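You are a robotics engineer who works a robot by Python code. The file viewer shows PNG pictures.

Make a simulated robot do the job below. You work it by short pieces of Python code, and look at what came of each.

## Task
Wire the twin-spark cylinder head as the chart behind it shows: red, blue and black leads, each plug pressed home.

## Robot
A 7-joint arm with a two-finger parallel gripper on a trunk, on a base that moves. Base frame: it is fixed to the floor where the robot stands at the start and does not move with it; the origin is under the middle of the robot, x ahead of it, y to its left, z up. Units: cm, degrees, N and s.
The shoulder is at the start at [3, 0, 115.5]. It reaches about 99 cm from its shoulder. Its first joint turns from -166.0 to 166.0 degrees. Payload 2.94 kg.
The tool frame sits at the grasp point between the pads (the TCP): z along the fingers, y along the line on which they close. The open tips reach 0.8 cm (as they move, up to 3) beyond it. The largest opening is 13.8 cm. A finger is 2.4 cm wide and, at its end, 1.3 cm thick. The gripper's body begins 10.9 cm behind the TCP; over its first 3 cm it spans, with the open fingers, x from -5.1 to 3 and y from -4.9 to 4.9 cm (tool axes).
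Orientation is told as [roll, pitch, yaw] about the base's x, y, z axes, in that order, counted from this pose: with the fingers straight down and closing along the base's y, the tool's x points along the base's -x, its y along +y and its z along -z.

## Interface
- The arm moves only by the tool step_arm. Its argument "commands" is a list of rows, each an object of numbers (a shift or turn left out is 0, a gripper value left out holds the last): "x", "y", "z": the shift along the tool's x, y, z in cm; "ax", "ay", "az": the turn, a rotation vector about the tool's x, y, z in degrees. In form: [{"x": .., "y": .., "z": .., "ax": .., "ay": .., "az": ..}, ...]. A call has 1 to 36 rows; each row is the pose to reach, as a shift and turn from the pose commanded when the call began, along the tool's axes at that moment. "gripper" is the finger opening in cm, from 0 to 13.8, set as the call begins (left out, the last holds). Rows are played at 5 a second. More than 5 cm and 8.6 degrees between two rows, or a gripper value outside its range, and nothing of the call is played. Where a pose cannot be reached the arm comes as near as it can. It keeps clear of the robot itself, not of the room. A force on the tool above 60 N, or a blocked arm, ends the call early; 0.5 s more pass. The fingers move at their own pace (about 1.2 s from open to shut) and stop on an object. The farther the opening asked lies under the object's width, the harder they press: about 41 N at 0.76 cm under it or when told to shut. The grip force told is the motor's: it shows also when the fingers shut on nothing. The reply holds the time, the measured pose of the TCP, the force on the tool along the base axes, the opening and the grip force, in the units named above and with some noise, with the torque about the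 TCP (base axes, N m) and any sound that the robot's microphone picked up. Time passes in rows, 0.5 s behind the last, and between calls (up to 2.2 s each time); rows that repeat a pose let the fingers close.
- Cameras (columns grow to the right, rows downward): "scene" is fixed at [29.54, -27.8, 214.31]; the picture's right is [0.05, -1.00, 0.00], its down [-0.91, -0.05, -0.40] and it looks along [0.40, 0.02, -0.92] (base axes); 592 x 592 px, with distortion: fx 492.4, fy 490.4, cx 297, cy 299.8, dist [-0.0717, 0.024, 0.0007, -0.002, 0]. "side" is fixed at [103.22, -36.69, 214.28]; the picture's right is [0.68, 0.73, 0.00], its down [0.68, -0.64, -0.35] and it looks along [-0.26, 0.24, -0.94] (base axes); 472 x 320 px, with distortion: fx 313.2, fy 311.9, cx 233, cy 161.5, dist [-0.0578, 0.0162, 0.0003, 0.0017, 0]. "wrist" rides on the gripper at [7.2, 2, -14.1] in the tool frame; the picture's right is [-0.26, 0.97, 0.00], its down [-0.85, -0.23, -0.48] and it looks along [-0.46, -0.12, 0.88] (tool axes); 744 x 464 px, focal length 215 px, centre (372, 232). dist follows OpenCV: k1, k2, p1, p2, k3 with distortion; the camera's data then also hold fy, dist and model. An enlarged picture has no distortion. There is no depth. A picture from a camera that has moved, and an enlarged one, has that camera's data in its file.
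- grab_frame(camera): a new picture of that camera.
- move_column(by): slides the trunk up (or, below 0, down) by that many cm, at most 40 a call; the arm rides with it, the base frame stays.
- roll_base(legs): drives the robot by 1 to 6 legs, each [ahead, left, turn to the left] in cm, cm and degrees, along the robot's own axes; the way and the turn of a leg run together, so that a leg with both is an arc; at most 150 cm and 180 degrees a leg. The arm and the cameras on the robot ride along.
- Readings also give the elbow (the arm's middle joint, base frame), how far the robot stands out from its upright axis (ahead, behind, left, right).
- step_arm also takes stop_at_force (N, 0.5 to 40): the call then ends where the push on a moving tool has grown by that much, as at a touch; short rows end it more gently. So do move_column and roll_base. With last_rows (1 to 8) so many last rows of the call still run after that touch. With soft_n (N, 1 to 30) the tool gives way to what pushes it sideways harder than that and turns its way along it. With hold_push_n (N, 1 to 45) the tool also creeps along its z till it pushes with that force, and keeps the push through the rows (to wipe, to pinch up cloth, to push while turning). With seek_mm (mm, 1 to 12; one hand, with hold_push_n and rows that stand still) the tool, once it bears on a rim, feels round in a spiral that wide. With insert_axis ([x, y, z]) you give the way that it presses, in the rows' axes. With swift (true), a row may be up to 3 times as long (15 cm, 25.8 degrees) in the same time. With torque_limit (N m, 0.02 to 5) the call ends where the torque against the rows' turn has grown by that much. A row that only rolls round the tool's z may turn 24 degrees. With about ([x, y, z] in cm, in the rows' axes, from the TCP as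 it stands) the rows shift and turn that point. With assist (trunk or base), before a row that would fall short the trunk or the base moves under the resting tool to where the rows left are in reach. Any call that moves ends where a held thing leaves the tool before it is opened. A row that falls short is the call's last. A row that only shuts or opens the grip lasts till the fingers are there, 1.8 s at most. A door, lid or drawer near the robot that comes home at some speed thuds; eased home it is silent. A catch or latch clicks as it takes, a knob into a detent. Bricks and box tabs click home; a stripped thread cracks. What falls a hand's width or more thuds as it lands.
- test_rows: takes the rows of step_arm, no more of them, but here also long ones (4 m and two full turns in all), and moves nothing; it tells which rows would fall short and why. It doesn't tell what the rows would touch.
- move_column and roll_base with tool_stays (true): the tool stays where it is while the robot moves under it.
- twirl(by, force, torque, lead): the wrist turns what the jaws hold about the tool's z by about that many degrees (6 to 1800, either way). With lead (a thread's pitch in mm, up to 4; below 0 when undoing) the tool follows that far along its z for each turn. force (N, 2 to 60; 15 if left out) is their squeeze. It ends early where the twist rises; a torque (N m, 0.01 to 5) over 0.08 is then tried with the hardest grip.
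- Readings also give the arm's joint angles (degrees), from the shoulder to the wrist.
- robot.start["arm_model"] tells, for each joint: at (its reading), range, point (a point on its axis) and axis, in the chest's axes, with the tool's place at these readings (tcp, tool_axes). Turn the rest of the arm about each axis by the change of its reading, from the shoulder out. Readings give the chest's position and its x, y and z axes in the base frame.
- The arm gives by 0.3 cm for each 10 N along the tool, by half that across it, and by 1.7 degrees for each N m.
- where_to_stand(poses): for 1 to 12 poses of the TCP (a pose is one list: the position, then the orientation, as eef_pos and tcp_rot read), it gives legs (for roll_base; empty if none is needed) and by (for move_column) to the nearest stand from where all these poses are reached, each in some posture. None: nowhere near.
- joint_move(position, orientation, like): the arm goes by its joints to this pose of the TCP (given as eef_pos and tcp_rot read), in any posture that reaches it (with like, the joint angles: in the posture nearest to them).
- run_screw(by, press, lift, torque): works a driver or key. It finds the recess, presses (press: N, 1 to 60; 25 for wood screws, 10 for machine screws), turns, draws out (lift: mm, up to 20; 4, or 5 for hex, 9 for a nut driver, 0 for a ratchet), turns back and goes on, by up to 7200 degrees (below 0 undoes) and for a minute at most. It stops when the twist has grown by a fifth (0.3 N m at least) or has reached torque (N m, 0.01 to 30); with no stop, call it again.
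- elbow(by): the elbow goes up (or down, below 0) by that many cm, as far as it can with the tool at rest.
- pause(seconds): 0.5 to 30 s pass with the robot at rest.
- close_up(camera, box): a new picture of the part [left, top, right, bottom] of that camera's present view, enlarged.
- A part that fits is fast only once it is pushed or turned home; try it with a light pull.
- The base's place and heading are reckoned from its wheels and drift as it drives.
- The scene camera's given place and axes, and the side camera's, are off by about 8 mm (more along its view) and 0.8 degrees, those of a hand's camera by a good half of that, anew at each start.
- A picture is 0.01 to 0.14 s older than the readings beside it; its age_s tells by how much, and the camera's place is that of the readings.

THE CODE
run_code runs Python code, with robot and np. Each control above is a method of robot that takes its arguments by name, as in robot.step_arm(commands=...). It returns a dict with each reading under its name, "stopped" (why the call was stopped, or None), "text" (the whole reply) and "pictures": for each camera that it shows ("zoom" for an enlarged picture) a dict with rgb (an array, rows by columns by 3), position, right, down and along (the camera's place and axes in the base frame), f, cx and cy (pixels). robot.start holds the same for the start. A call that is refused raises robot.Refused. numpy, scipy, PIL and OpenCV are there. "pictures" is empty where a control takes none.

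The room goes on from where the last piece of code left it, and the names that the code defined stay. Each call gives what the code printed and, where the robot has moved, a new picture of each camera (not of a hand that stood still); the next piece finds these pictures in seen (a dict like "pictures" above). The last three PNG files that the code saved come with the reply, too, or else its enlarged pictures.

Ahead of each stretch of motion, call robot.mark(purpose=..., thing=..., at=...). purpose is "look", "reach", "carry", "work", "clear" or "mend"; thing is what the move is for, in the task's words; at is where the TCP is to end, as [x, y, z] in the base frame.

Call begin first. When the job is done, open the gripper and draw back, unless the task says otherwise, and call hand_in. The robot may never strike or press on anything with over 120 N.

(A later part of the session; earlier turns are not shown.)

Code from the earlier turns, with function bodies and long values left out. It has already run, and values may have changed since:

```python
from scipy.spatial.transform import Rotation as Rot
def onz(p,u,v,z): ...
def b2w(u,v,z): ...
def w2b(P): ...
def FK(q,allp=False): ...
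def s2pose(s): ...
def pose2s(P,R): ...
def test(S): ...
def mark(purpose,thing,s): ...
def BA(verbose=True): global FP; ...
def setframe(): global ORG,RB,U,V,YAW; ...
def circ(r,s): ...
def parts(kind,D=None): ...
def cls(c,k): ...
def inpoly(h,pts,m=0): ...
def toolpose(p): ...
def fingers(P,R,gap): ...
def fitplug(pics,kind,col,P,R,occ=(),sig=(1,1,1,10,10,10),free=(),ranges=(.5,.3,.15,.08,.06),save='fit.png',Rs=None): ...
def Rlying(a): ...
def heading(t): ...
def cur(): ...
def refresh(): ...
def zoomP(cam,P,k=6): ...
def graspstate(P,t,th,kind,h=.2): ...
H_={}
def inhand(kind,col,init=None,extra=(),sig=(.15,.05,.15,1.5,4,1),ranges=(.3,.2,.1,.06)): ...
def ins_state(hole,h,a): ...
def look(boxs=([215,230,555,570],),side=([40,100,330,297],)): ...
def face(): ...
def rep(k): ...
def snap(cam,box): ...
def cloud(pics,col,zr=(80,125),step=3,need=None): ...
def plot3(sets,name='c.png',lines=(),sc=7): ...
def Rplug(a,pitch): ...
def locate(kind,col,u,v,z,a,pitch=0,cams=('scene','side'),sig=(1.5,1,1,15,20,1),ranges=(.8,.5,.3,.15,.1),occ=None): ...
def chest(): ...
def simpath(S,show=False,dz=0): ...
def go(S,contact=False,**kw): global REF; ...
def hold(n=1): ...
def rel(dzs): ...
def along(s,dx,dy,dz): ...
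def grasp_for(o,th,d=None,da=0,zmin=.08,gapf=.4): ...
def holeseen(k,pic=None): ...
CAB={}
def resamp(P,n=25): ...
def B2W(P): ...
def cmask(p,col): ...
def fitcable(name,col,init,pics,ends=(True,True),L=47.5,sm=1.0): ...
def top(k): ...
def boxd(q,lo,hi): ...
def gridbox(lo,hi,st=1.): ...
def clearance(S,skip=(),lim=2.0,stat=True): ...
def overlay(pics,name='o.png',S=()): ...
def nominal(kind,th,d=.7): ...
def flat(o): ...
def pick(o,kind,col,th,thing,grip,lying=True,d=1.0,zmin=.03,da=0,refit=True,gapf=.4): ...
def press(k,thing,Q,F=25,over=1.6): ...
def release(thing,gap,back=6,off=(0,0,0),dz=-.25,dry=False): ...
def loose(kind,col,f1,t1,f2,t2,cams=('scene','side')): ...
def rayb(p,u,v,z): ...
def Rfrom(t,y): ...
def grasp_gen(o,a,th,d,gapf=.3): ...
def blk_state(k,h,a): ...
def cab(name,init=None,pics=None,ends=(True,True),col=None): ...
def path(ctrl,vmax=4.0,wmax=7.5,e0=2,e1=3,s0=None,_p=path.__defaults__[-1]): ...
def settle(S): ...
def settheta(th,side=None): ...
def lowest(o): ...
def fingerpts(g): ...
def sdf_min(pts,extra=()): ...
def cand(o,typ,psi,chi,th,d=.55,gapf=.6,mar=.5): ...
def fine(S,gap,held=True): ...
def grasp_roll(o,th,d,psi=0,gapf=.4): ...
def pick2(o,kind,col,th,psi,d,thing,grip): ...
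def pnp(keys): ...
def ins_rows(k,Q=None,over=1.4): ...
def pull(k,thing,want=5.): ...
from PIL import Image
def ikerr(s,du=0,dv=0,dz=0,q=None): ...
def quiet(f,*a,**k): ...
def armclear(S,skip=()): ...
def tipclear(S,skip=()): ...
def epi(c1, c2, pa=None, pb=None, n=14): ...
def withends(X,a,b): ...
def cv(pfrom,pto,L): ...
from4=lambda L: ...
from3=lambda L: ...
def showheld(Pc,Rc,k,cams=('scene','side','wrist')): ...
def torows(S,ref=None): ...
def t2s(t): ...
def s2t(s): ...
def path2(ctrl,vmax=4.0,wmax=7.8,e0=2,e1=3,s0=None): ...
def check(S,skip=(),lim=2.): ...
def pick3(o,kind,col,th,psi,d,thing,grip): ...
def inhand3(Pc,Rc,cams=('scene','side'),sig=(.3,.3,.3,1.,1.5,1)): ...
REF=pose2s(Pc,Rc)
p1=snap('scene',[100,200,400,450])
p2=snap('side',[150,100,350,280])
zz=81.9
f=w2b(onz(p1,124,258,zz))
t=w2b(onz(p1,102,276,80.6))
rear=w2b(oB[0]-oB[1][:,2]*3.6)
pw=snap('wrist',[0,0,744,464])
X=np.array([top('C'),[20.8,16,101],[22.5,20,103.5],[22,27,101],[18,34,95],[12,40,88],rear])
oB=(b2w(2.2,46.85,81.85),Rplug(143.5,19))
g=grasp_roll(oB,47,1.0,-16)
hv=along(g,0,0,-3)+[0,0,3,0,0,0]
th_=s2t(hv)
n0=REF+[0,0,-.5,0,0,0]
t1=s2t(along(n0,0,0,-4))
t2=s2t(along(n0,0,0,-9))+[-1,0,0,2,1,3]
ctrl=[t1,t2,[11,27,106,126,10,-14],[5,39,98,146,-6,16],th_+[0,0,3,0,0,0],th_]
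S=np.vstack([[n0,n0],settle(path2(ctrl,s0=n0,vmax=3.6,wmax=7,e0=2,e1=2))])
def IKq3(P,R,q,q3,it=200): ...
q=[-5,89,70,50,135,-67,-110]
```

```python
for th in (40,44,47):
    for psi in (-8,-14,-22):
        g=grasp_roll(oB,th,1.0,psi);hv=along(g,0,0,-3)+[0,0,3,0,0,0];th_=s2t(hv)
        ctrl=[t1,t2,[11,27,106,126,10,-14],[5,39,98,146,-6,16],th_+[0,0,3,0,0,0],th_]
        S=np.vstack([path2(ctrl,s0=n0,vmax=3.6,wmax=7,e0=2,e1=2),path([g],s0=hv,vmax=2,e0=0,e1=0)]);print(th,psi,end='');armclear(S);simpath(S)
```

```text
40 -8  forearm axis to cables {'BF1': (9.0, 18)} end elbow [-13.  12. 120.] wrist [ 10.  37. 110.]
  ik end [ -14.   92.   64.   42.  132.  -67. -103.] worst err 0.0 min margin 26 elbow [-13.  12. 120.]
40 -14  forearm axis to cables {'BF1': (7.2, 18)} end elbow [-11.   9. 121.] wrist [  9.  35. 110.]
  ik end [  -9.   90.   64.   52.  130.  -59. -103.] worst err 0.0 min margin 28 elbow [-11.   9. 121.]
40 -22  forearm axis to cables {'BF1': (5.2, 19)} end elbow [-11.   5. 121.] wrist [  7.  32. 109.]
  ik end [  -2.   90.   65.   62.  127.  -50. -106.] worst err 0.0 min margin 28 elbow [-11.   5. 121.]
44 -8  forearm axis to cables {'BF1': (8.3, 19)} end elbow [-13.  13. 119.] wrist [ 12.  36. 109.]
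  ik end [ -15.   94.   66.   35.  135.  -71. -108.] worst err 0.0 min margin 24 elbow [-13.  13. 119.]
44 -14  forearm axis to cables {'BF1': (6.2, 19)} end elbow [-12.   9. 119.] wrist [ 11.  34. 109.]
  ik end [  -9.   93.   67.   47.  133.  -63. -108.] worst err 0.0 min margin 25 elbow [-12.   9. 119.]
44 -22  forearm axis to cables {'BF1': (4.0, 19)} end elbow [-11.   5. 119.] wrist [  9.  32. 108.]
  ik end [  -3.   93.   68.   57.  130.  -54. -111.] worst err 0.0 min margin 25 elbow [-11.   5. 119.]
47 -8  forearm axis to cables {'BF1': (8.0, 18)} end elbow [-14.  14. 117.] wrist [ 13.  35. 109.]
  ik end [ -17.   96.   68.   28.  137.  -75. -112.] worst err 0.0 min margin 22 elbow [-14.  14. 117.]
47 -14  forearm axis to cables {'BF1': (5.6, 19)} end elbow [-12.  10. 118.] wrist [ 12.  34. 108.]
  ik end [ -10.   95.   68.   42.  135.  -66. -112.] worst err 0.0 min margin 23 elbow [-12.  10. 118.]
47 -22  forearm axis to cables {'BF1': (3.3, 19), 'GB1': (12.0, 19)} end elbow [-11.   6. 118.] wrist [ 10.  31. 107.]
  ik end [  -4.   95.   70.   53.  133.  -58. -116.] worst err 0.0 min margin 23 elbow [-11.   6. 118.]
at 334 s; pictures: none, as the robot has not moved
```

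```python
g=grasp_roll(oB,44,1.0,-9.5);hv=along(g,0,0,-3)+[0,0,3,0,0,0];th_=s2t(hv)
ctrl=[t1,t2,[11,27,106,125,10,-14],[5,39,98,143,-7,12],th_+[0,0,3,0,0,0],th_]
S=np.vstack([[n0,n0],settle(path2(ctrl,s0=n0,vmax=3.6,wmax=7,e0=2,e1=2))]);ok=check(S,lim=2.5)
if ok:
    mark('reach','red lead boot (lead from C), after letting go at C',hv);r=go(S,gripper=3.0)
    oB2=locate('boot','r',*w2b(oB[0]),143.5,19,cams=('wrist',),ranges=(.8,.5,.3,.2,.12,.08),sig=(.03,.6,.6,6,3,1))
```

```text
clearance: {'RC/tips': (0.5, 1), 'RC/fingers': (-0.3, 2), 'RC/palm': (1.9, 0), 'packL/tips': (0.4, 1), 'packL/fingers': (2.4, 1)}
  ik end [ -11.   88.   67.   43.  135.  -72. -105.] worst err 0.0 min margin 29 elbow [-12.  10. 122.]
  forearm axis to cables {'BF1': (8.7, 17)} end elbow [-12.  10. 122.] wrist [ 12.  35. 115.]
19 every row is in reach
t 338.6 stop None | bench [ 4.59 43.84 90.79] rot [10.3, 25.0, -42.6] F [-0.1, -1.3, 0.0] T [-0.01, 0.0, -0.04] gap 3.05 0.0 q [-9.6, 88.7, 68.6, 44.3, 134.1, -71.6, -105.1]
   > joints allow a turn about the tool's z of: [280.0, -70.0]
   now [  4.81  44.29  87.65 151.25  24.81 -10.27] err [-0.17 -0.26  0.35  0.52  0.37 -0.4 ]
fit boot n 191 med px 0.35 dx [-0.35  0.   -0.03 -1.63  9.13 -6.6 ] sd [0.04 0.   0.02 0.08 0.35 0.85] {}
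face [ 2.32 46.77 81.53] heading 142.4 pitch 9.8 tip [-0.75 49.13 80.87]
at 339 s; pictures: scene, wrist, side, fit.png
```

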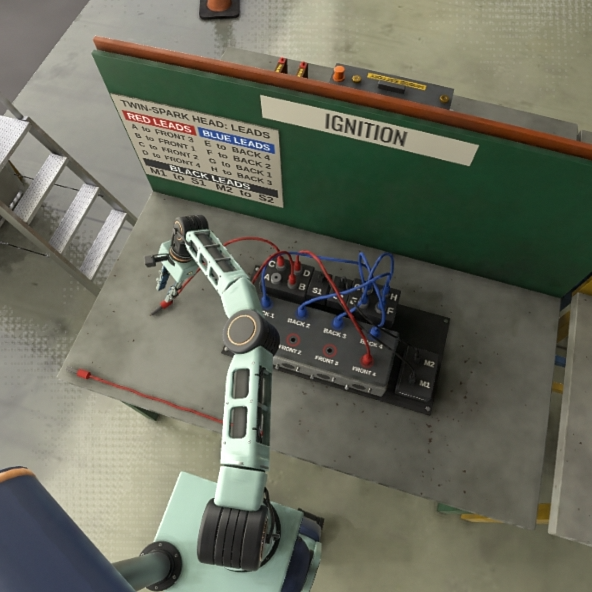

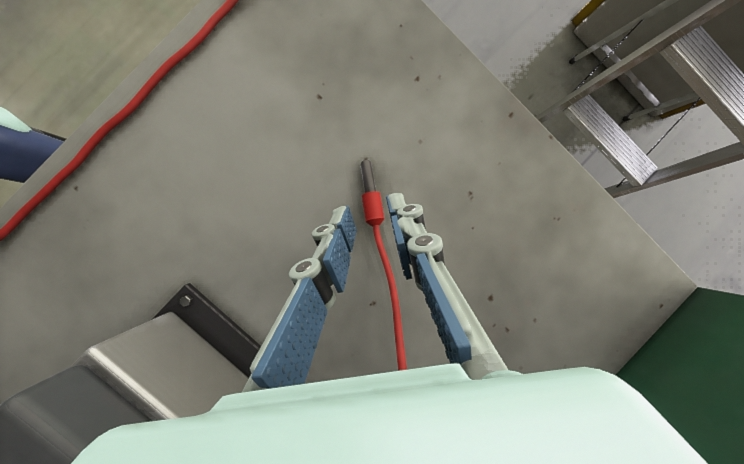

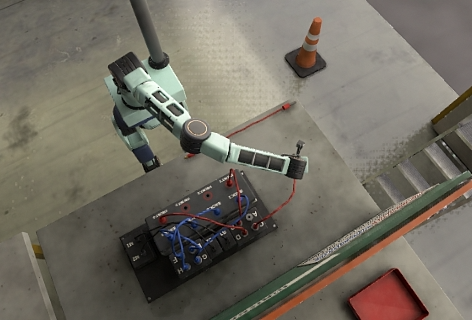

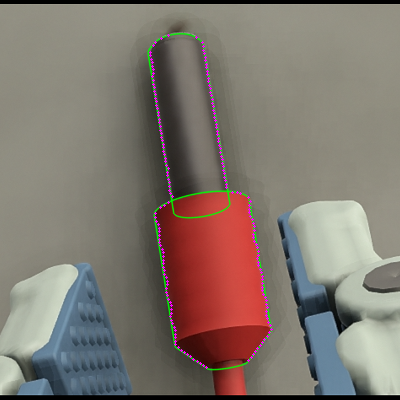

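```python
for th,psi in ((38,-10),(40,-11),(42,-12)):
    g=grasp_roll(oB2,th,.95,psi);S=path([g+[0,0,2,0,0,0]+np.r_[along(g,0,0,-1)-g],g],vmax=1.6,e0=1,e1=2);print(th,psi,g);check(S);fine(S[-2:],3.05,False)
```

```text
38 -10 [  4.33  45.42  81.   149.32  27.61 -11.13]
  clearance: {}
  ik end [ -12.   96.   69.   37.  135.  -69. -109.] worst err 0.0 min margin 22 elbow [-12.  11. 118.]
  forearm axis to cables {'BF1': (6.1, 4), 'RC': (11.7, 5)} end elbow [-12.  11. 118.] wrist [ 12.  34. 108.]
6 every row is in reach
[(1.1, 0), (0.6, 0)]
40 -11 [  4.3   45.47  81.   150.49  29.44 -12.47]
  clearance: {'RC/box': (1.8, 5)}
  ik end [ -12.   97.   70.   36.  136.  -70. -111.] worst err 0.0 min margin 21 elbow [-13.  11. 117.]
  forearm axis to cables {'BF1': (5.5, 4), 'RC': (10.8, 5)} end elbow [-13.  11. 117.] wrist [ 13.  33. 107.]
6 every row is in reach
[(1.0, 0), (0.5, 0)]
42 -12 [  4.27  45.51  80.99 151.75  31.24 -13.86]
  clearance: {'RC/box': (1.4, 5)}
  ik end [ -12.   98.   71.   34.  137.  -71. -114.] worst err 0.0 min margin 20 elbow [-13.  11. 116.]
  forearm axis to cables {'BF1': (4.9, 3), 'RC': (9.8, 5)} end elbow [-13.  11. 116.] wrist [ 13.  32. 107.]
6 every row is in reach
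[(0.9, 0), (0.5, 0)]
at 339 s; pictures: scene, wrist, side
```

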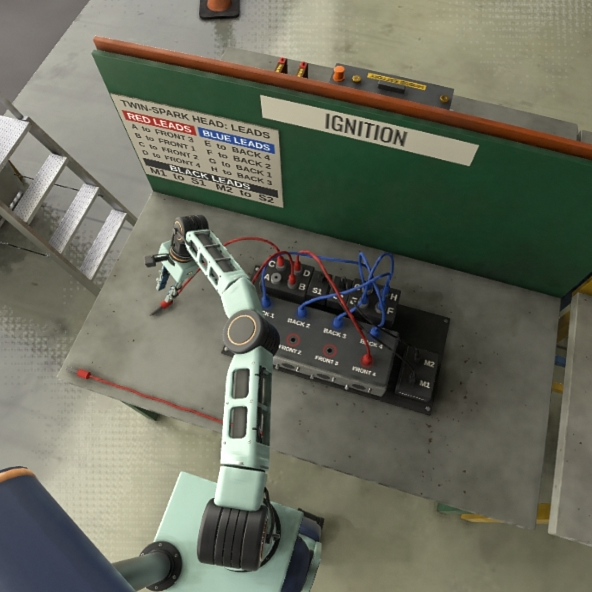

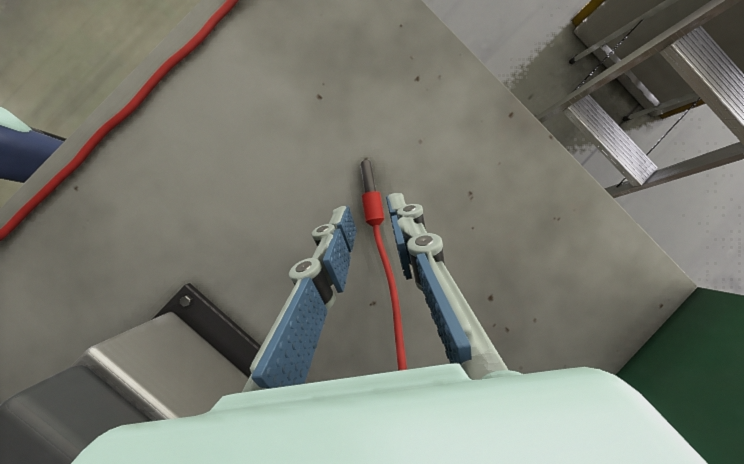

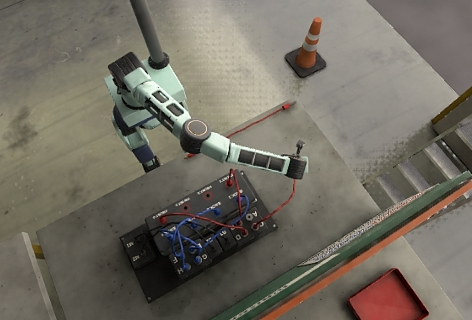

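```python
oh=pick3(oB2,'boot','r',38.5,-9,.95,'red lead boot (lead from C)',1.0)
```

```text
[(6.5, 0), (5.0, 0), (3.6, 0), (2.1, 0), (1.1, 0), (0.6, 0)]
t 340.1 stop None | bench [ 4.28 44.98 83.92] rot [10.4, 28.5, -45.0] F [-0.1, -0.8, 0.4] T [0.0, 0.02, -0.02] gap 3.05 0.1 q [-14.0, 97.3, 69.7, 33.4, 134.9, -70.9, -109.6]
   > joints allow a turn about the tool's z of: [280.0, -60.0]
   now [  4.24  45.51  80.73 148.78  28.4  -10.28] err [-0.07  0.1  -0.27  0.05  0.18 -0.2 ]
t 341.0 stop None | bench [ 4.4  44.97 84.  ] rot [10.4, 28.5, -45.0] F [-0.5, -0.2, 0.5] T [-0.02, 0.01, 0.01] gap 2.12 40.8 q [-14.3, 97.4, 69.8, 32.6, 134.9, -71.1, -109.9]
   > mean force: [-0.07, -0.3, 0.27]
   > joints allow a turn about the tool's z of: [280.0, -60.0]
   now [  4.31  45.55  80.8  148.86  28.41 -10.39] err [-0.01  0.13 -0.19  0.13  0.19 -0.32]
fit boot n 95 med px 0.23 dx [-0.04  0.02  0.41  1.18 -1.33 -0.48] sd [0.01 0.   0.02 1.31 0.8  1.06] {}
in hand [ 1.17 -0.05  3.85] tip [ 4.18 -0.13  6.38] theta 40.0 side -1.2 | world face [ 2.24 46.93 81.17] tip [-0.85 49.23 80.4 ]
at 341 s; pictures: scene, wrist, side, fit.png
```

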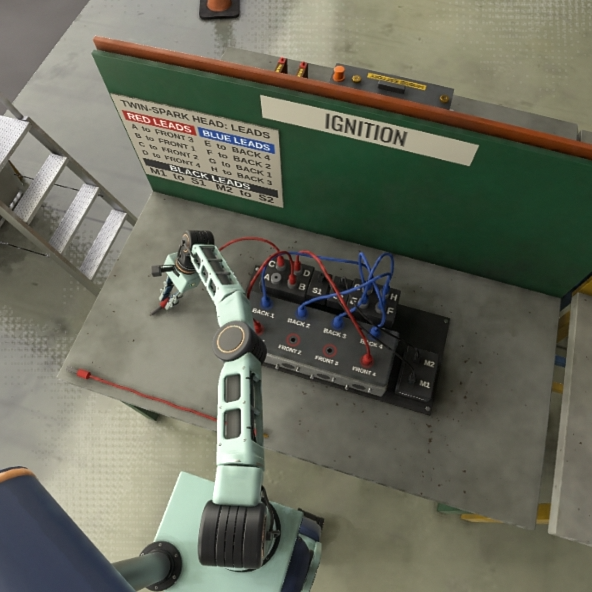

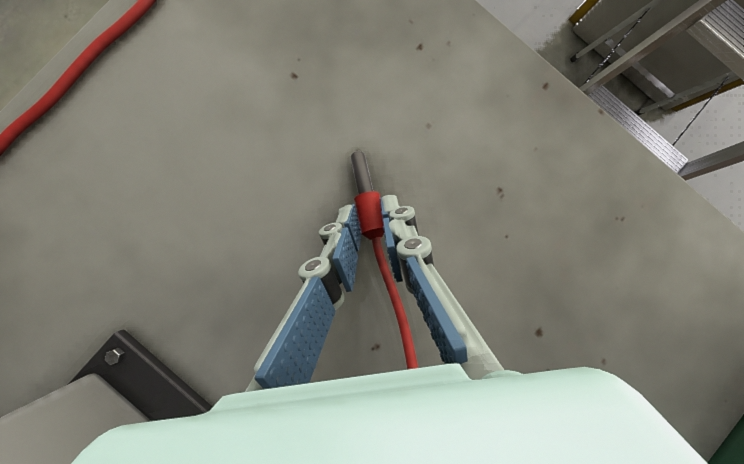

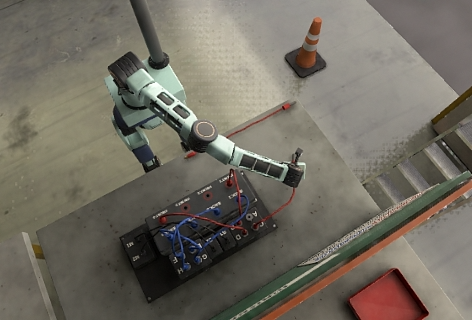

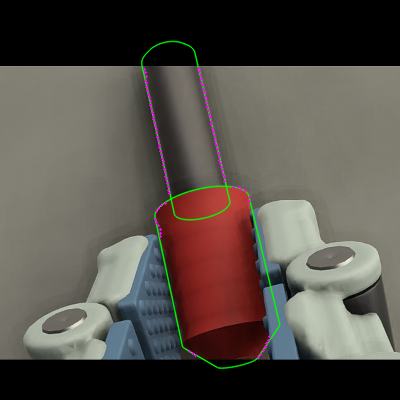

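```python
H_['p']=np.array([1.2,-.03,3.78]);settheta(39.2,-.7)
e=ins_state('F2',3.93+1.0,224);te=s2t(e);print(e,te,s2t(REF))
ctrl=[[4.5,44.5,88,147,-19,19],[6,38,103,156,-4,10],[10,26,121,178,12,4],[9,11,127,205,20,14],[0.5,3,118,220,30,29],te+[-1,-1,6,0,-2,-1],te+[0,0,1.5,0,0,0],te]
S=settle(path2(ctrl,vmax=3.9,wmax=7.5,e0=2,e1=3));ok=check(S,skip=('RC',),lim=3);tipclear(S,('RC',));fine(S[-6:],2.12)
clearance([e+[0,0,-4.9,0,0,0]],lim=3)
```

```text
[  0.61   5.62  99.8  223.14 -50.79  -1.11] [  0.61   5.62  99.8  223.67  36.19  35.65] [  4.31  45.42  81.   146.2  -18.42  23.46]
  clearance: {}
  ik end [  88.   94.   83.  137.   76.  -38. -172.] worst err 0.5 min margin 0 elbow [-42. -35. 120.]
  forearm axis to cables {'BF1': (6.8, 0)} end elbow [-42. -35. 120.] wrist [-17. -11. 118.]
27 every row is in reach
  plug axis to cables {'BF1': (4.2, 14)}
[(10.4, 2), (6.7, 2), (3.9, 2), (2.0, 2), (1.0, 2), (1.0, 2)]
  clearance: {'head/tips': (0.6, 0), 'head/fingers': (2.1, 0)}
at 341 s; pictures: scene, wrist, side
```

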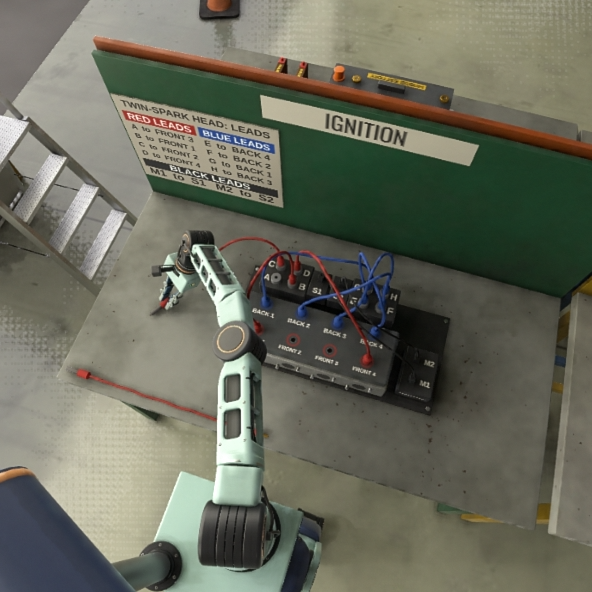

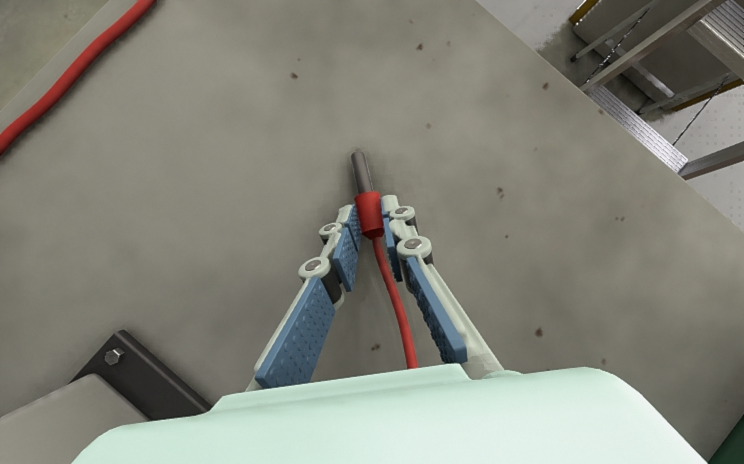

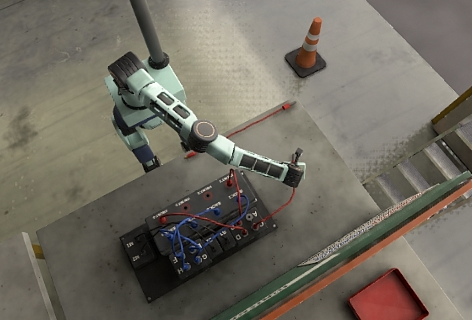

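```python
e=ins_state('F2',3.93+1.0,148);te=s2t(e);print(e,te)
ctrl=[[4.5,44.5,88,147,-19,19],[6,38,103,152,-4,9],[10,26,121,162,12,-2],[9,11,127,166,22,-6],[0,3,119,156,34,-19],te+[-1.5,-1,6,1,-2,1],te+[0,0,1.5,0,0,0],te]
S=settle(path2(ctrl,vmax=3.9,wmax=7.5,e0=2,e1=3));ok=check(S,skip=('RC',),lim=3.5);tipclear(S,('RC',));fine(S[-6:],2.12)
clearance([e+[0,0,-4.9,0,0,0]],lim=3)
check(np.vstack([S[:-1],e+[0,0,-3,0,0,0],e+[0,0,-6,0,0,0]]),skip=('RC',))
```

```text
[  0.74   4.57  99.8  147.14 -50.79  -1.11] [  0.74   4.57  99.8  147.67  43.35 -26.49]
  clearance: {}
  ik end [ 13.  45.  49. 138.  67. -76. -25.] worst err 0.0 min margin 7 elbow [-20.  -3. 147.]
  forearm axis to cables {'BF1': (6.8, 0)} end elbow [-20.  -3. 147.] wrist [-20.  17. 118.]
27 every row is in reach
  plug axis to cables {'BF1': (4.6, 15)}
[(10.4, 2), (6.6, 2), (3.8, 2), (2.0, 2), (1.0, 2), (1.0, 2)]
  clearance: {'head/tips': (0.5, 0), 'head/fingers': (2.1, 0)}
  clearance: {'head/tips': (-0.4, 27), 'head/fingers': (1.0, 27)}
  ik end [  8.  55.  42. 135.  60. -80. -19.] worst err 0.0 min margin 7 elbow [-16.  -2. 141.]
  forearm axis to cables {'BF1': (6.8, 0)} end elbow [-16.  -2. 141.] wrist [-20.  17. 112.]
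28 every row is in reach
at 341 s; pictures: scene, wrist, side
```

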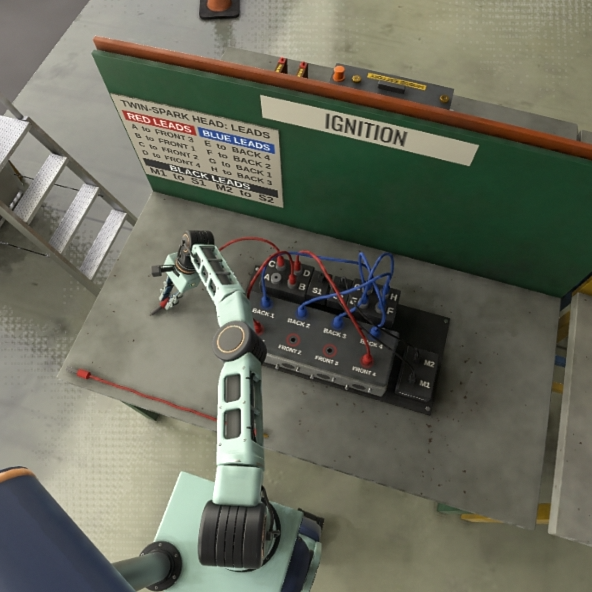

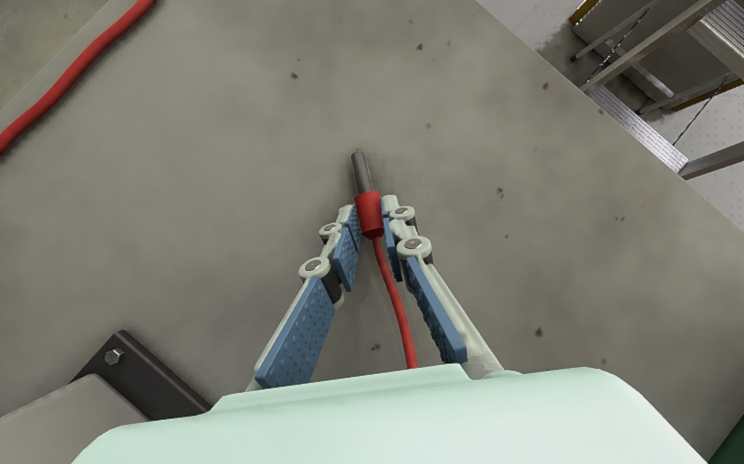

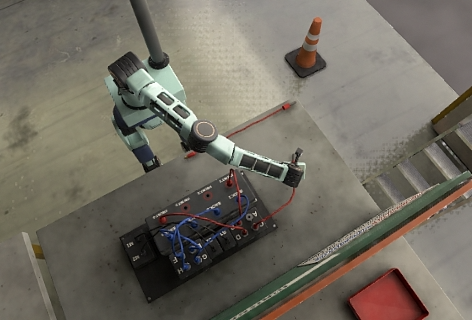

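```python
mark('carry','red lead boot to FRONT 2',e);r=go(S)
p1=snap('scene',[200,210,430,400]);p2=snap('side',[140,150,300,290])
Image.fromarray(p1['rgb']).save('a.png');Image.fromarray(p2['rgb']).save('b.png')
Pc,Rc=pnp(['F2','F3']);print(pose2s(Pc,Rc),REF)
pp,rr=inhand3(Pc,Rc,cams=('side',))
```

```text
t 346.6 stop None | bench [ -1.88   6.4  100.6 ] rot [1.2, -50.9, -46.7] F [0.2, 0.4, -0.4] T [-0.02, 0.01, 0.03] gap 2.12 40.4 q [13.2, 46.4, 50.2, 137.4, 66.7, -77.3, -24.6]
   > joints allow a turn about the tool's z of: [220.0, -150.0]
   now [  0.67   4.74  99.49 147.3  -50.73  -1.17] err [-0.07  0.17 -0.31  0.16  0.06 -0.06]
F2 [-0.21  0.08] 0.991 True | F3 [-0.21  0.27] 0.985 True | 
 pose corr (bench) [0.02 0.08 0.16] [-0.08  0.01 -0.06] sd [0.05 0.06 0.05] cost 1.1
[  0.69   4.82  99.65 147.31 -50.79  -1.07] [  0.67   4.74  99.49 147.3  -50.73  -1.17]
fit boot n 142 med px 0.68 dx [ 0.    0.02  0.1  -0.25  1.57 -0.1 ] sd [0.01 0.   0.01 0.81 0.22 0.64] {}
in hand [ 1.19 -0.03  3.91] tip [ 4.3  -0.07  6.31] theta 37.6 side -0.6 world tip [-0.07  5.29 93.29]
at 347 s; pictures: scene, wrist, side, a.png, b.png, fit.png
```

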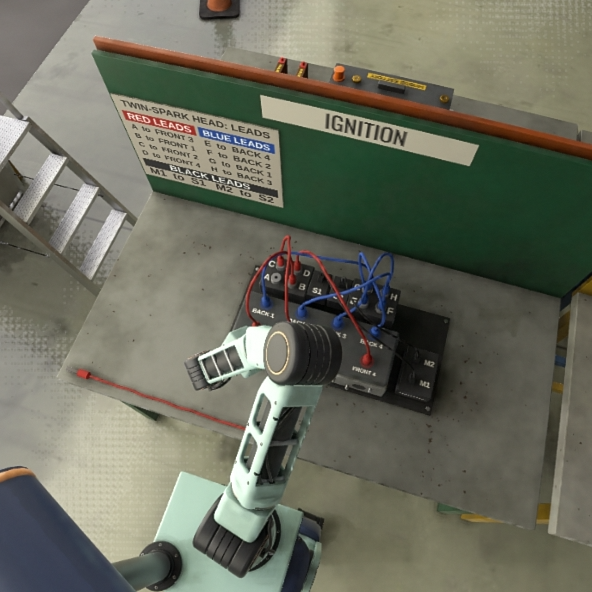

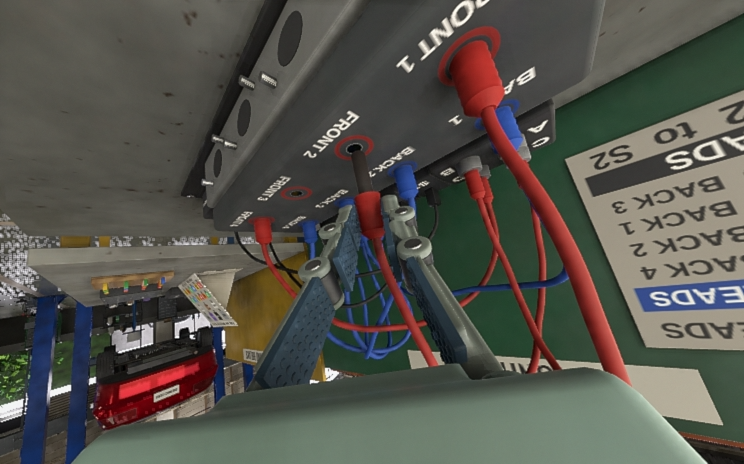

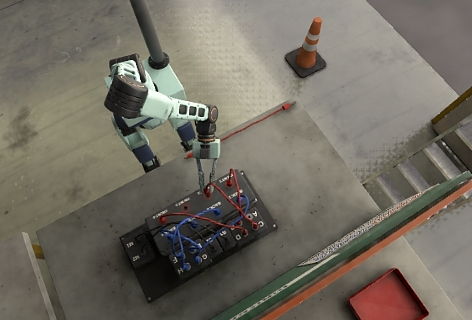

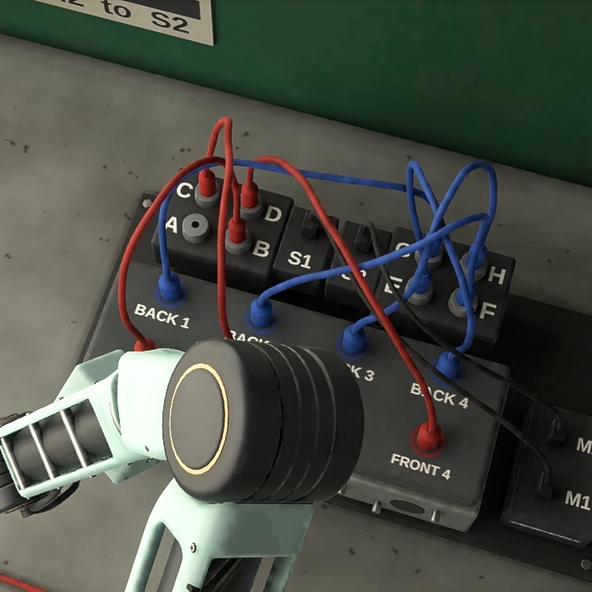

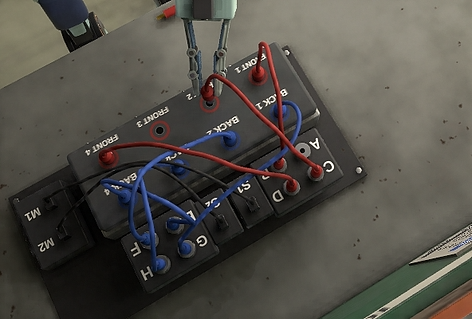

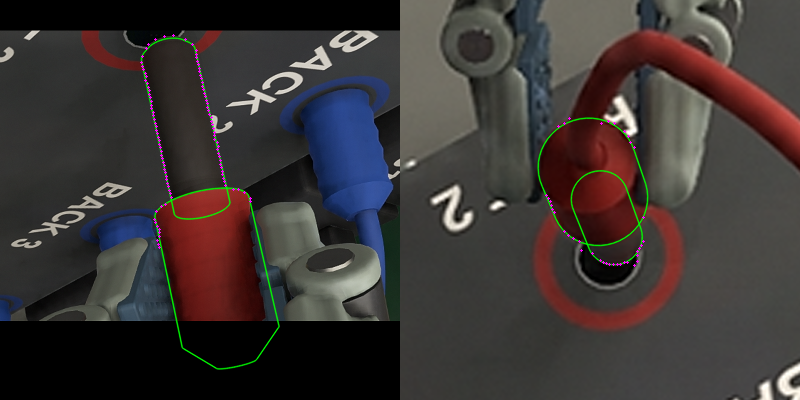

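```python
H_['p']=pp.copy();H_['r']=rr;settheta(37.9,-.5)
REF=pose2s(Pc,Rc)
ok=press('F2','red lead boot into FRONT 2',None,over=1.7);print(ok)
if ok: ok2=pull('F2','red lead boot in FRONT 2')
p1=snap('scene',[200,210,430,400]);p2=snap('side',[140,150,300,290])
Image.fromarray(p1['rgb']).save('a.png');Image.fromarray(p2['rgb']).save('b.png')
```

```text
t 350.4 stop stopped in row 16: the force on the tool changed by as much as was asked; the commanded pose now lies on the row's line, as far along as the tool got | bench [-2.02  6.2  95.75] rot [0.9, -53.0, -47.0] F [-0.3, -1.0, 3.5] T [-0.09, -0.02, -0.01] gap 2.12 40.3 q [7.8, 55.5, 43.3, 135.3, 60.2, -82.8, -18.0]
   > joints allow a turn about the tool's z of: [220.0, -170.0]
   > heard: snap
   > stopped in row 16: the force on the tool changed by as much as was asked; the commanded pose now lies on the row's line, as far along as the tool got
   now [  0.57   4.59  94.97 146.75 -52.98  -1.  ] err [-0.07 -0.04  1.71 -0.56 -0.89 -0.18]
   face rel hole [-0.03 -0.05  0.  ] force bench [-0.05 -1.04  3.5 ]
True
t 351.2 stop None | bench [-1.89  6.17 95.69] rot [1.0, -52.1, -46.9] F [2.4, -0.5, -4.7] T [-0.02, -0.09, 0.05] gap 2.12 40.7 q [8.4, 54.9, 43.6, 135.5, 60.4, -81.7, -18.6]
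   > mean force: [3.6, -0.46, -5.07]
   > joints allow a turn about the tool's z of: [220.0, -170.0]
   now [  0.63   4.56  94.84 147.01 -52.23  -0.87] err [ 0.06 -0.02 -0.55  0.26  0.75  0.13]
   face rel hole [ 0.   -0.06 -0.11] force bench [ 2.45  0.09 -4.7 ]
   HOLDS -0.11
at 351 s; pictures: scene, wrist, side, a.png, b.png
```

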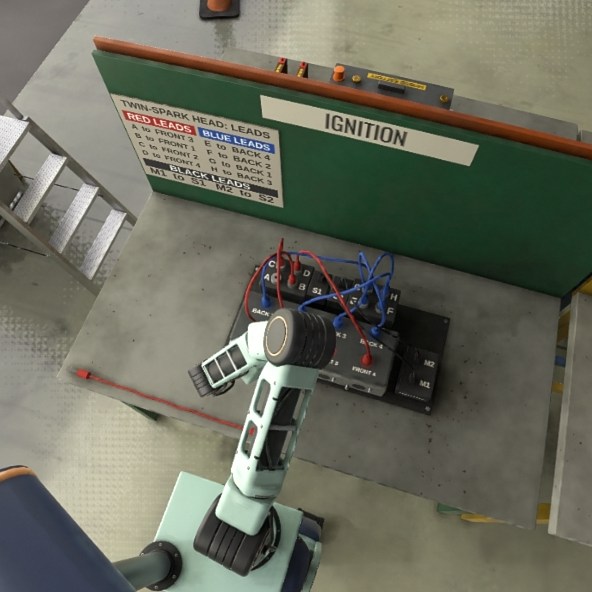

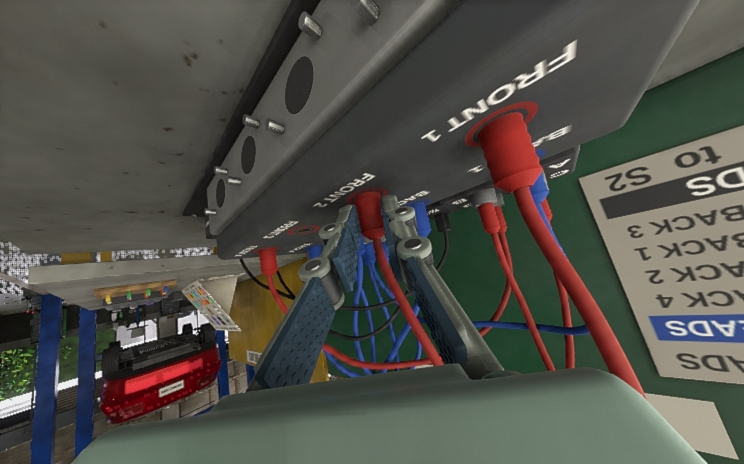

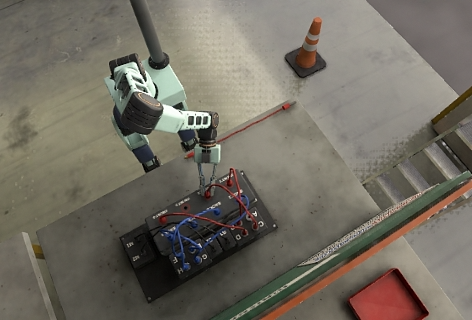

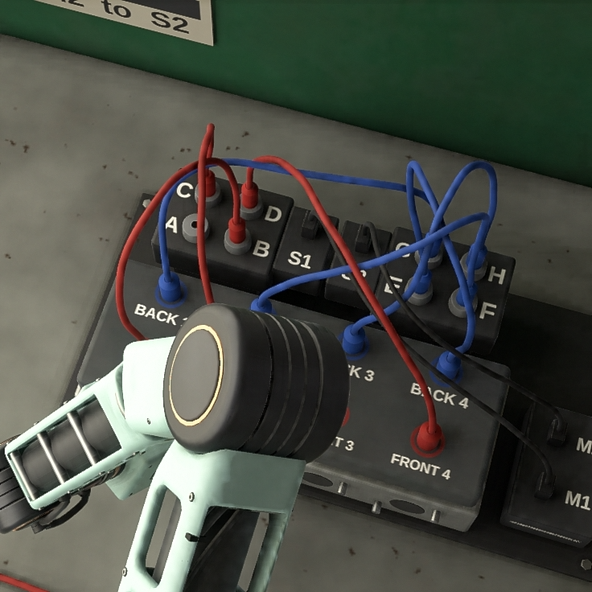

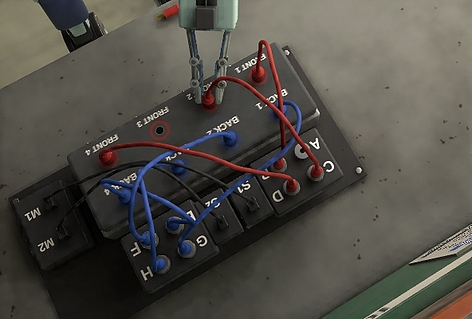

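```python
del CAB['RC']
X=epi([(207,174),(210,150),(211,126),(206,140),(202,190),(203,250),(210,300),(218,340)],[(317,170),(313,158),(300,142),(275,115),(245,90),(222,78),(212,85),(209,98)])
cab('CF2',withends(X,'C','F2'),[p1,p2],col='r')
for k in ('BF1','GB1'): cab(k,pics=[p1,p2])
overlay([p1,p2])
oL1=locate('pin','r',-23.9,6.3,80.88,270,0,cams=('side',),sig=(.01,.5,.5,5,.5,1),ranges=(.6,.4,.3,.15,.1))
```

```text
CF2 [[20.2, 14.9, 97.1], [19.6, 14.6, 103.0], [19.0, 13.6, 108.8], [15.7, 12.5, 113.4], [10.1, 11.2, 114.5], [5.0, 9.8, 111.9], [1.7, 8.1, 107.4], [0.2, 6.4, 101.9], [0.0, 5.0, 96.1]]
BF1 [[15.8, 10.2, 97.1], [16.3, 10.4, 103.0], [15.5, 10.9, 108.9], [12.7, 12.3, 113.9], [7.6, 14.3, 115.6], [2.5, 15.9, 113.1], [-0.3, 16.3, 108.0], [-0.5, 15.8, 102.1], [0.0, 15.0, 96.2]]
GB1 [[7.8, 15.0, 96.1], [9.0, 15.7, 101.9], [12.5, 15.6, 106.5], [16.2, 11.5, 108.3], [17.2, 5.7, 108.1], [17.8, -0.2, 108.3], [19.0, -5.9, 107.3], [20.1, -9.7, 103.1], [20.2, -10.1, 97.2]]
fit pin n 136 med px 0.09 dx [-0.    0.4  -0.07 -0.68 -0.13  0.1 ] sd [0.01 0.01 0.02 0.34 0.52 1.01] {}
face [-24.3    6.37  80.88] heading 269.3 pitch 0.1 tip [-24.32   4.62  80.88]
at 351 s; pictures: o.png, fit.png
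```

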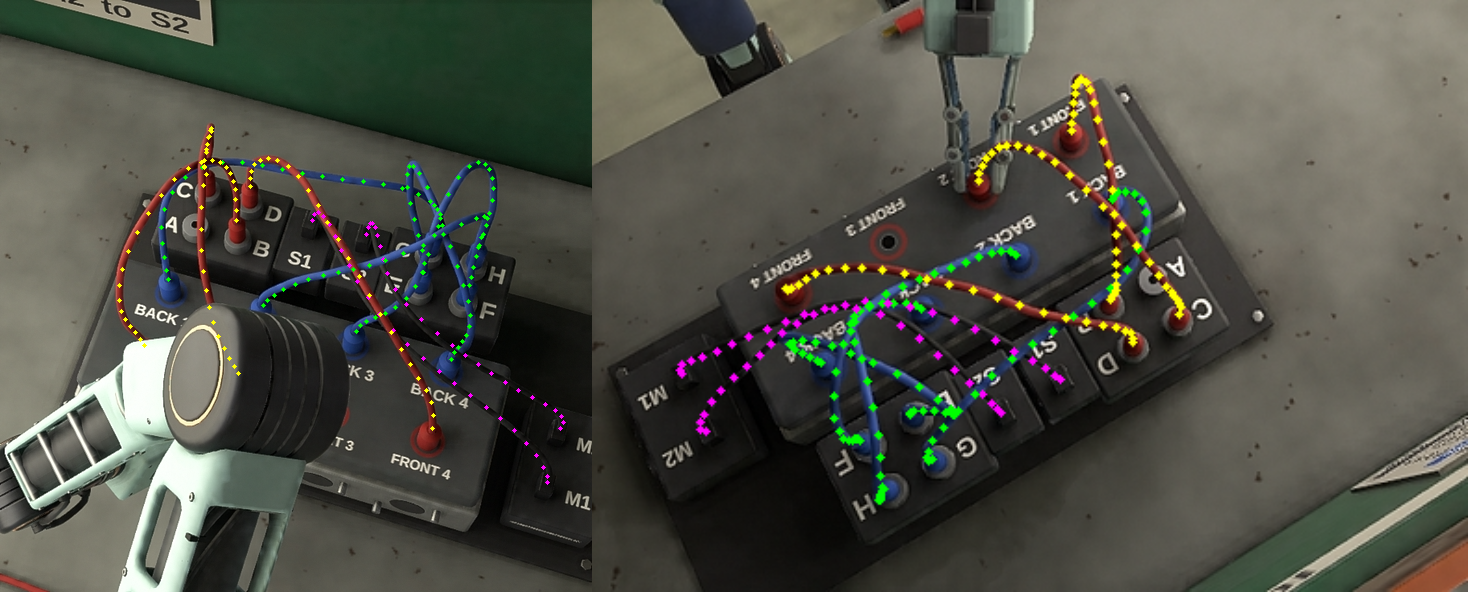

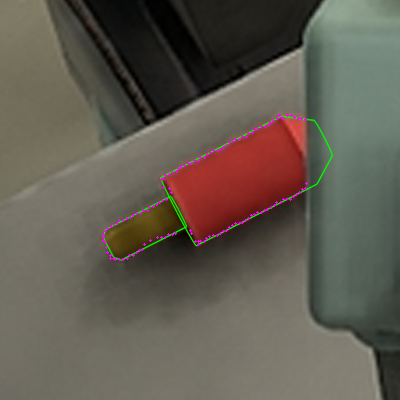

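```python
Hs=dict(H_)
for th in (44,50):
    nominal('pin',th,.8)
    for a in (100,110,120):
        e=ins_state('A',0,a);print(th,a,quiet(clearance,[e,e+[0,0,2.8,0,0,0],e+[-1,3,3.5,0,0,0]],lim=3.,stat=False))
H_.update(Hs)
g=grasp_for(flat(oL1),48,1.0,zmin=.06);hv=g+[0,0,4.5,0,0,0];th_=s2t(hv);print(th_)
n0=REF+[0,0,-.55,0,0,0];t1=s2t(along(n0,0,0,-3))+[0,0,0,0,-1,-1];t2=s2t(along(n0,0,0,-6))+[0,0,0,3,-7,-6];print(t1,t2)
ctrl=[t1,t2,[-14,9,98,205,18,-41],[-23,9,92,260,2,-47],th_+[0,0,2.5,0,0,0],th_]
S=np.vstack([[n0,n0],settle(path2(ctrl,s0=n0,vmax=3.6,wmax=8,e0=2,e1=2))]);ok=check(S,lim=2.5)
check(np.vstack([S[:-1],path([g],s0=hv,vmax=2,e0=0,e1=0)]))
```

```text
44 100 {('CF2', 'tips'): (1.1, 1), ('CF2', 'fingers'): (1.8, 1), ('GB1', 'fingers'): (2.2, 1)}
44 110 {('GB1', 'fingers'): (1.5, 1), ('CF2', 'tips'): (1.1, 1), ('CF2', 'fingers'): (2.4, 1)}
44 120 {('GB1', 'fingers'): (0.7, 1), ('CF2', 'tips'): (1.3, 1)}
50 100 {('CF2', 'tips'): (1.1, 1), ('CF2', 'fingers'): (1.5, 0), ('GB1', 'fingers'): (1.9, 1)}
50 110 {('GB1', 'fingers'): (1.1, 1), ('CF2', 'tips'): (1.1, 1), ('CF2', 'fingers'): (2.2, 0)}
50 120 {('GB1', 'fingers'): (0.3, 1), ('CF2', 'tips'): (1.4, 1), ('CF2', 'fingers'): (2.8, 1)}
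grasp depth 0.80
[-24.28   8.38  84.58 269.32  -0.57 -48.  ]
[ -1.46   5.86  96.65 147.25  43.94 -29.08] [ -3.49   7.13  98.45 150.25  37.94 -34.08]
  clearance: {'CF2/tips': (0.5, 2), 'CF2/fingers': (1.3, 0), 'head/tips': (0.4, 0), 'head/fingers': (1.9, 0)}
  ik end [  -4.   79.   52.  121.  105.  -94. -153.] worst err 0.0 min margin 11 elbow [-11.   6. 128.]
  forearm axis to cables {} end elbow [-11.   6. 128.] wrist [-24.  30. 106.]
25 every row is in reach
  clearance: {'CF2/tips': (0.5, 2), 'CF2/fingers': (1.3, 0), 'head/tips': (0.4, 0), 'head/fingers': (1.9, 0)}
  ik end [  -6.   84.   48.  117.  101.  -92. -152.] worst err 0.0 min margin 11 elbow [-11.   7. 124.]
  forearm axis to cables {} end elbow [-11.   7. 124.] wrist [-24.  30. 101.]
27 every row is in reach
at 351 s; pictures: scene, wrist, side
```

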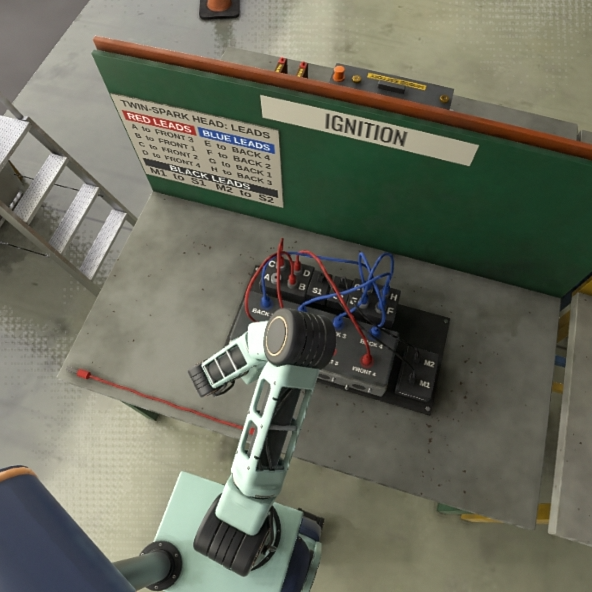

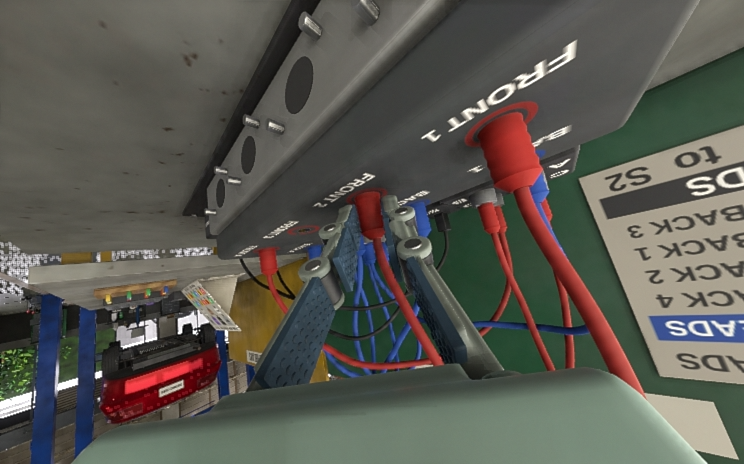

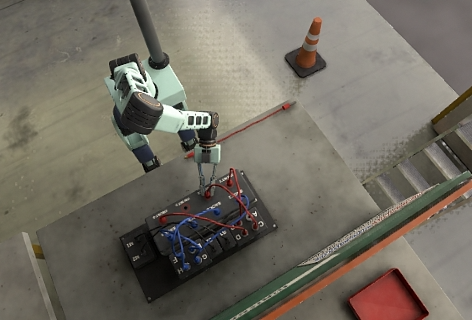

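```python
mark('reach','red lead pin plug (for A), after letting go at FRONT 2',hv);r=go(S,gripper=2.85)
oL1=locate('pin','r',*w2b(oL1[0])[:2],80.9,269.3,0,cams=('wrist',),ranges=(.5,.3,.2,.12,.08),sig=(.003,.4,.4,3,.3,1))
```

```text
t 356.7 stop None | bench [-24.45   9.74  87.44] rot [1.2, 47.5, 76.7] F [-0.3, 0.8, -1.5] T [-0.02, -0.02, 0.01] gap 2.82 0.0 q [-3.7, 79.2, 52.7, 121.1, 104.9, -93.8, -153.3]
   > joints allow a turn about the tool's z of: [360.0, -20.0]
   now [-24.35   8.26  84.58 270.67  47.42  -1.29] err [-0.08 -0.11 -0.    1.34 -0.58 -1.29]
fit pin n 138 med px 0.81 dx [ 0.   -0.05  0.   -0.11  0.21 -0.25] sd [0.   0.   0.01 0.08 0.32 1.02] {}
face [-24.25   6.37  80.9 ] heading 269.2 pitch -0.2 tip [-24.27   4.62  80.91]
at 357 s; pictures: scene, wrist, side, fit.png
```

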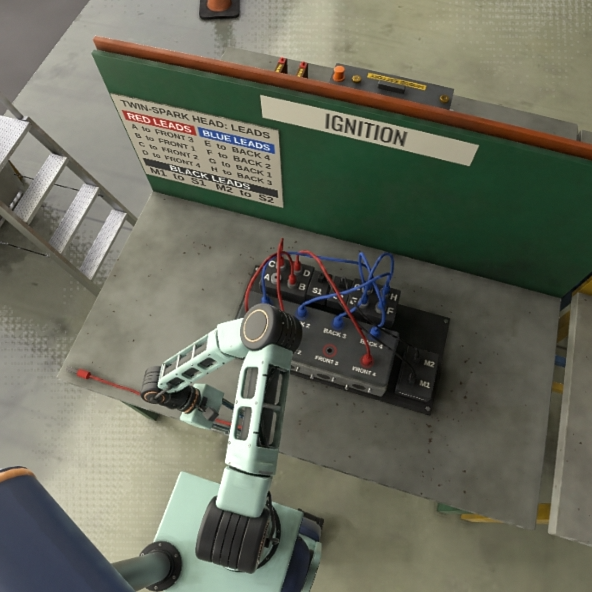

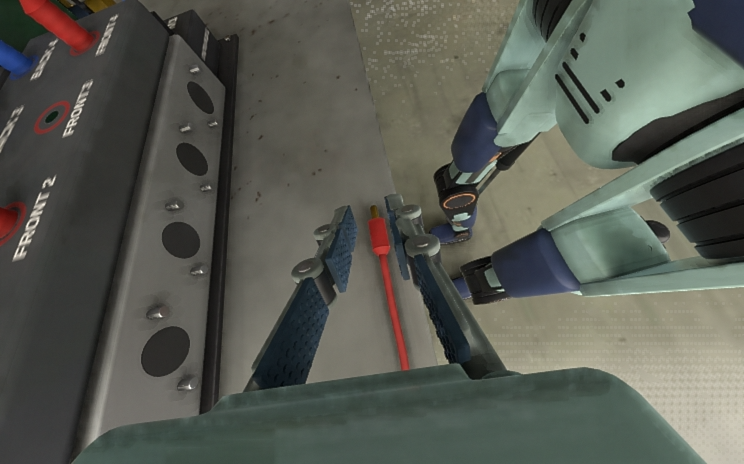

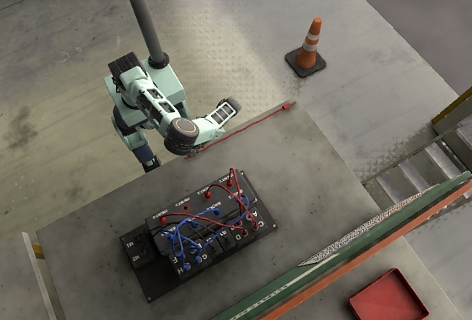

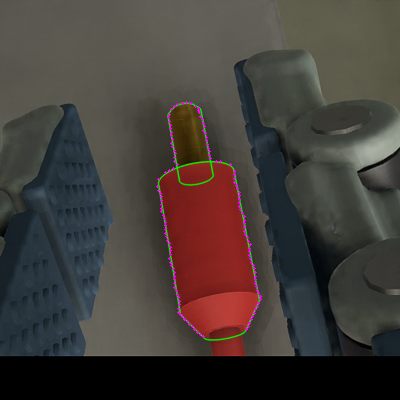

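```python
oh=pick(oL1,'pin','r',47.5,'red lead pin plug (for A)',.5,zmin=.07,refit=False)
oLb=locate('boot','r',-24,59.5,81.1,90,0,cams=('scene','side'),sig=(.05,1.5,1.5,10,1,1),ranges=(1.2,.8,.5,.3,.15,.1))
```

```text
grasp depth 0.81
t 358.0 stop None | bench [-24.18   9.93  82.97] rot [-0.1, 47.6, 75.3] F [0.1, -0.5, -0.5] T [0.03, 0.0, -0.01] gap 2.82 0.0 q [-6.2, 83.8, 48.3, 116.7, 101.1, -91.3, -152.4]
   > joints allow a turn about the tool's z of: [360.0, -20.0]
   now [-24.27   8.35  80.22 269.02  47.4    0.1 ] err [-0.05 -0.04  0.13 -0.16 -0.1   0.1 ]
t 359.0 stop None | bench [-24.19   9.91  82.98] rot [-0.2, 47.4, 75.2] F [0.0, 0.5, -0.5] T [0.01, 0.0, 0.01] gap 1.78 40.8 q [-6.2, 83.8, 48.3, 116.8, 101.1, -91.2, -152.4]
   > mean force: [0.09, 0.04, 0.04]
   > joints allow a turn about the tool's z of: [360.0, -20.0]
   now [-24.27   8.34  80.22 269.04  47.37   0.09] err [-0.05 -0.05  0.13 -0.15 -0.13  0.09]
fit pin n 67 med px 0.55 dx [ 0.18  0.04  0.19 -0.62  0.06  0.12] sd [0.01 0.01 0.04 0.89 0.41 0.96] {}
in hand [ 0.82 -0.01  4.16] tip [2.01 0.   5.45] theta 47.3 side 0.5 | world face [-24.29   6.11  80.9 ] tip [-24.33   4.36  80.9 ]
fit boot n 94 med px 0.77 dx [ -0.05   0.25   0.25  12.28 -21.66   0.23] sd [0.03 0.01 0.04 0.37 0.8  1.03] {}
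face [-23.75  59.75  81.05] heading 102.9 pitch 21.5 tip [-24.57  63.32  79.61]
at 359 s; pictures: scene, wrist, side, fit.png
```

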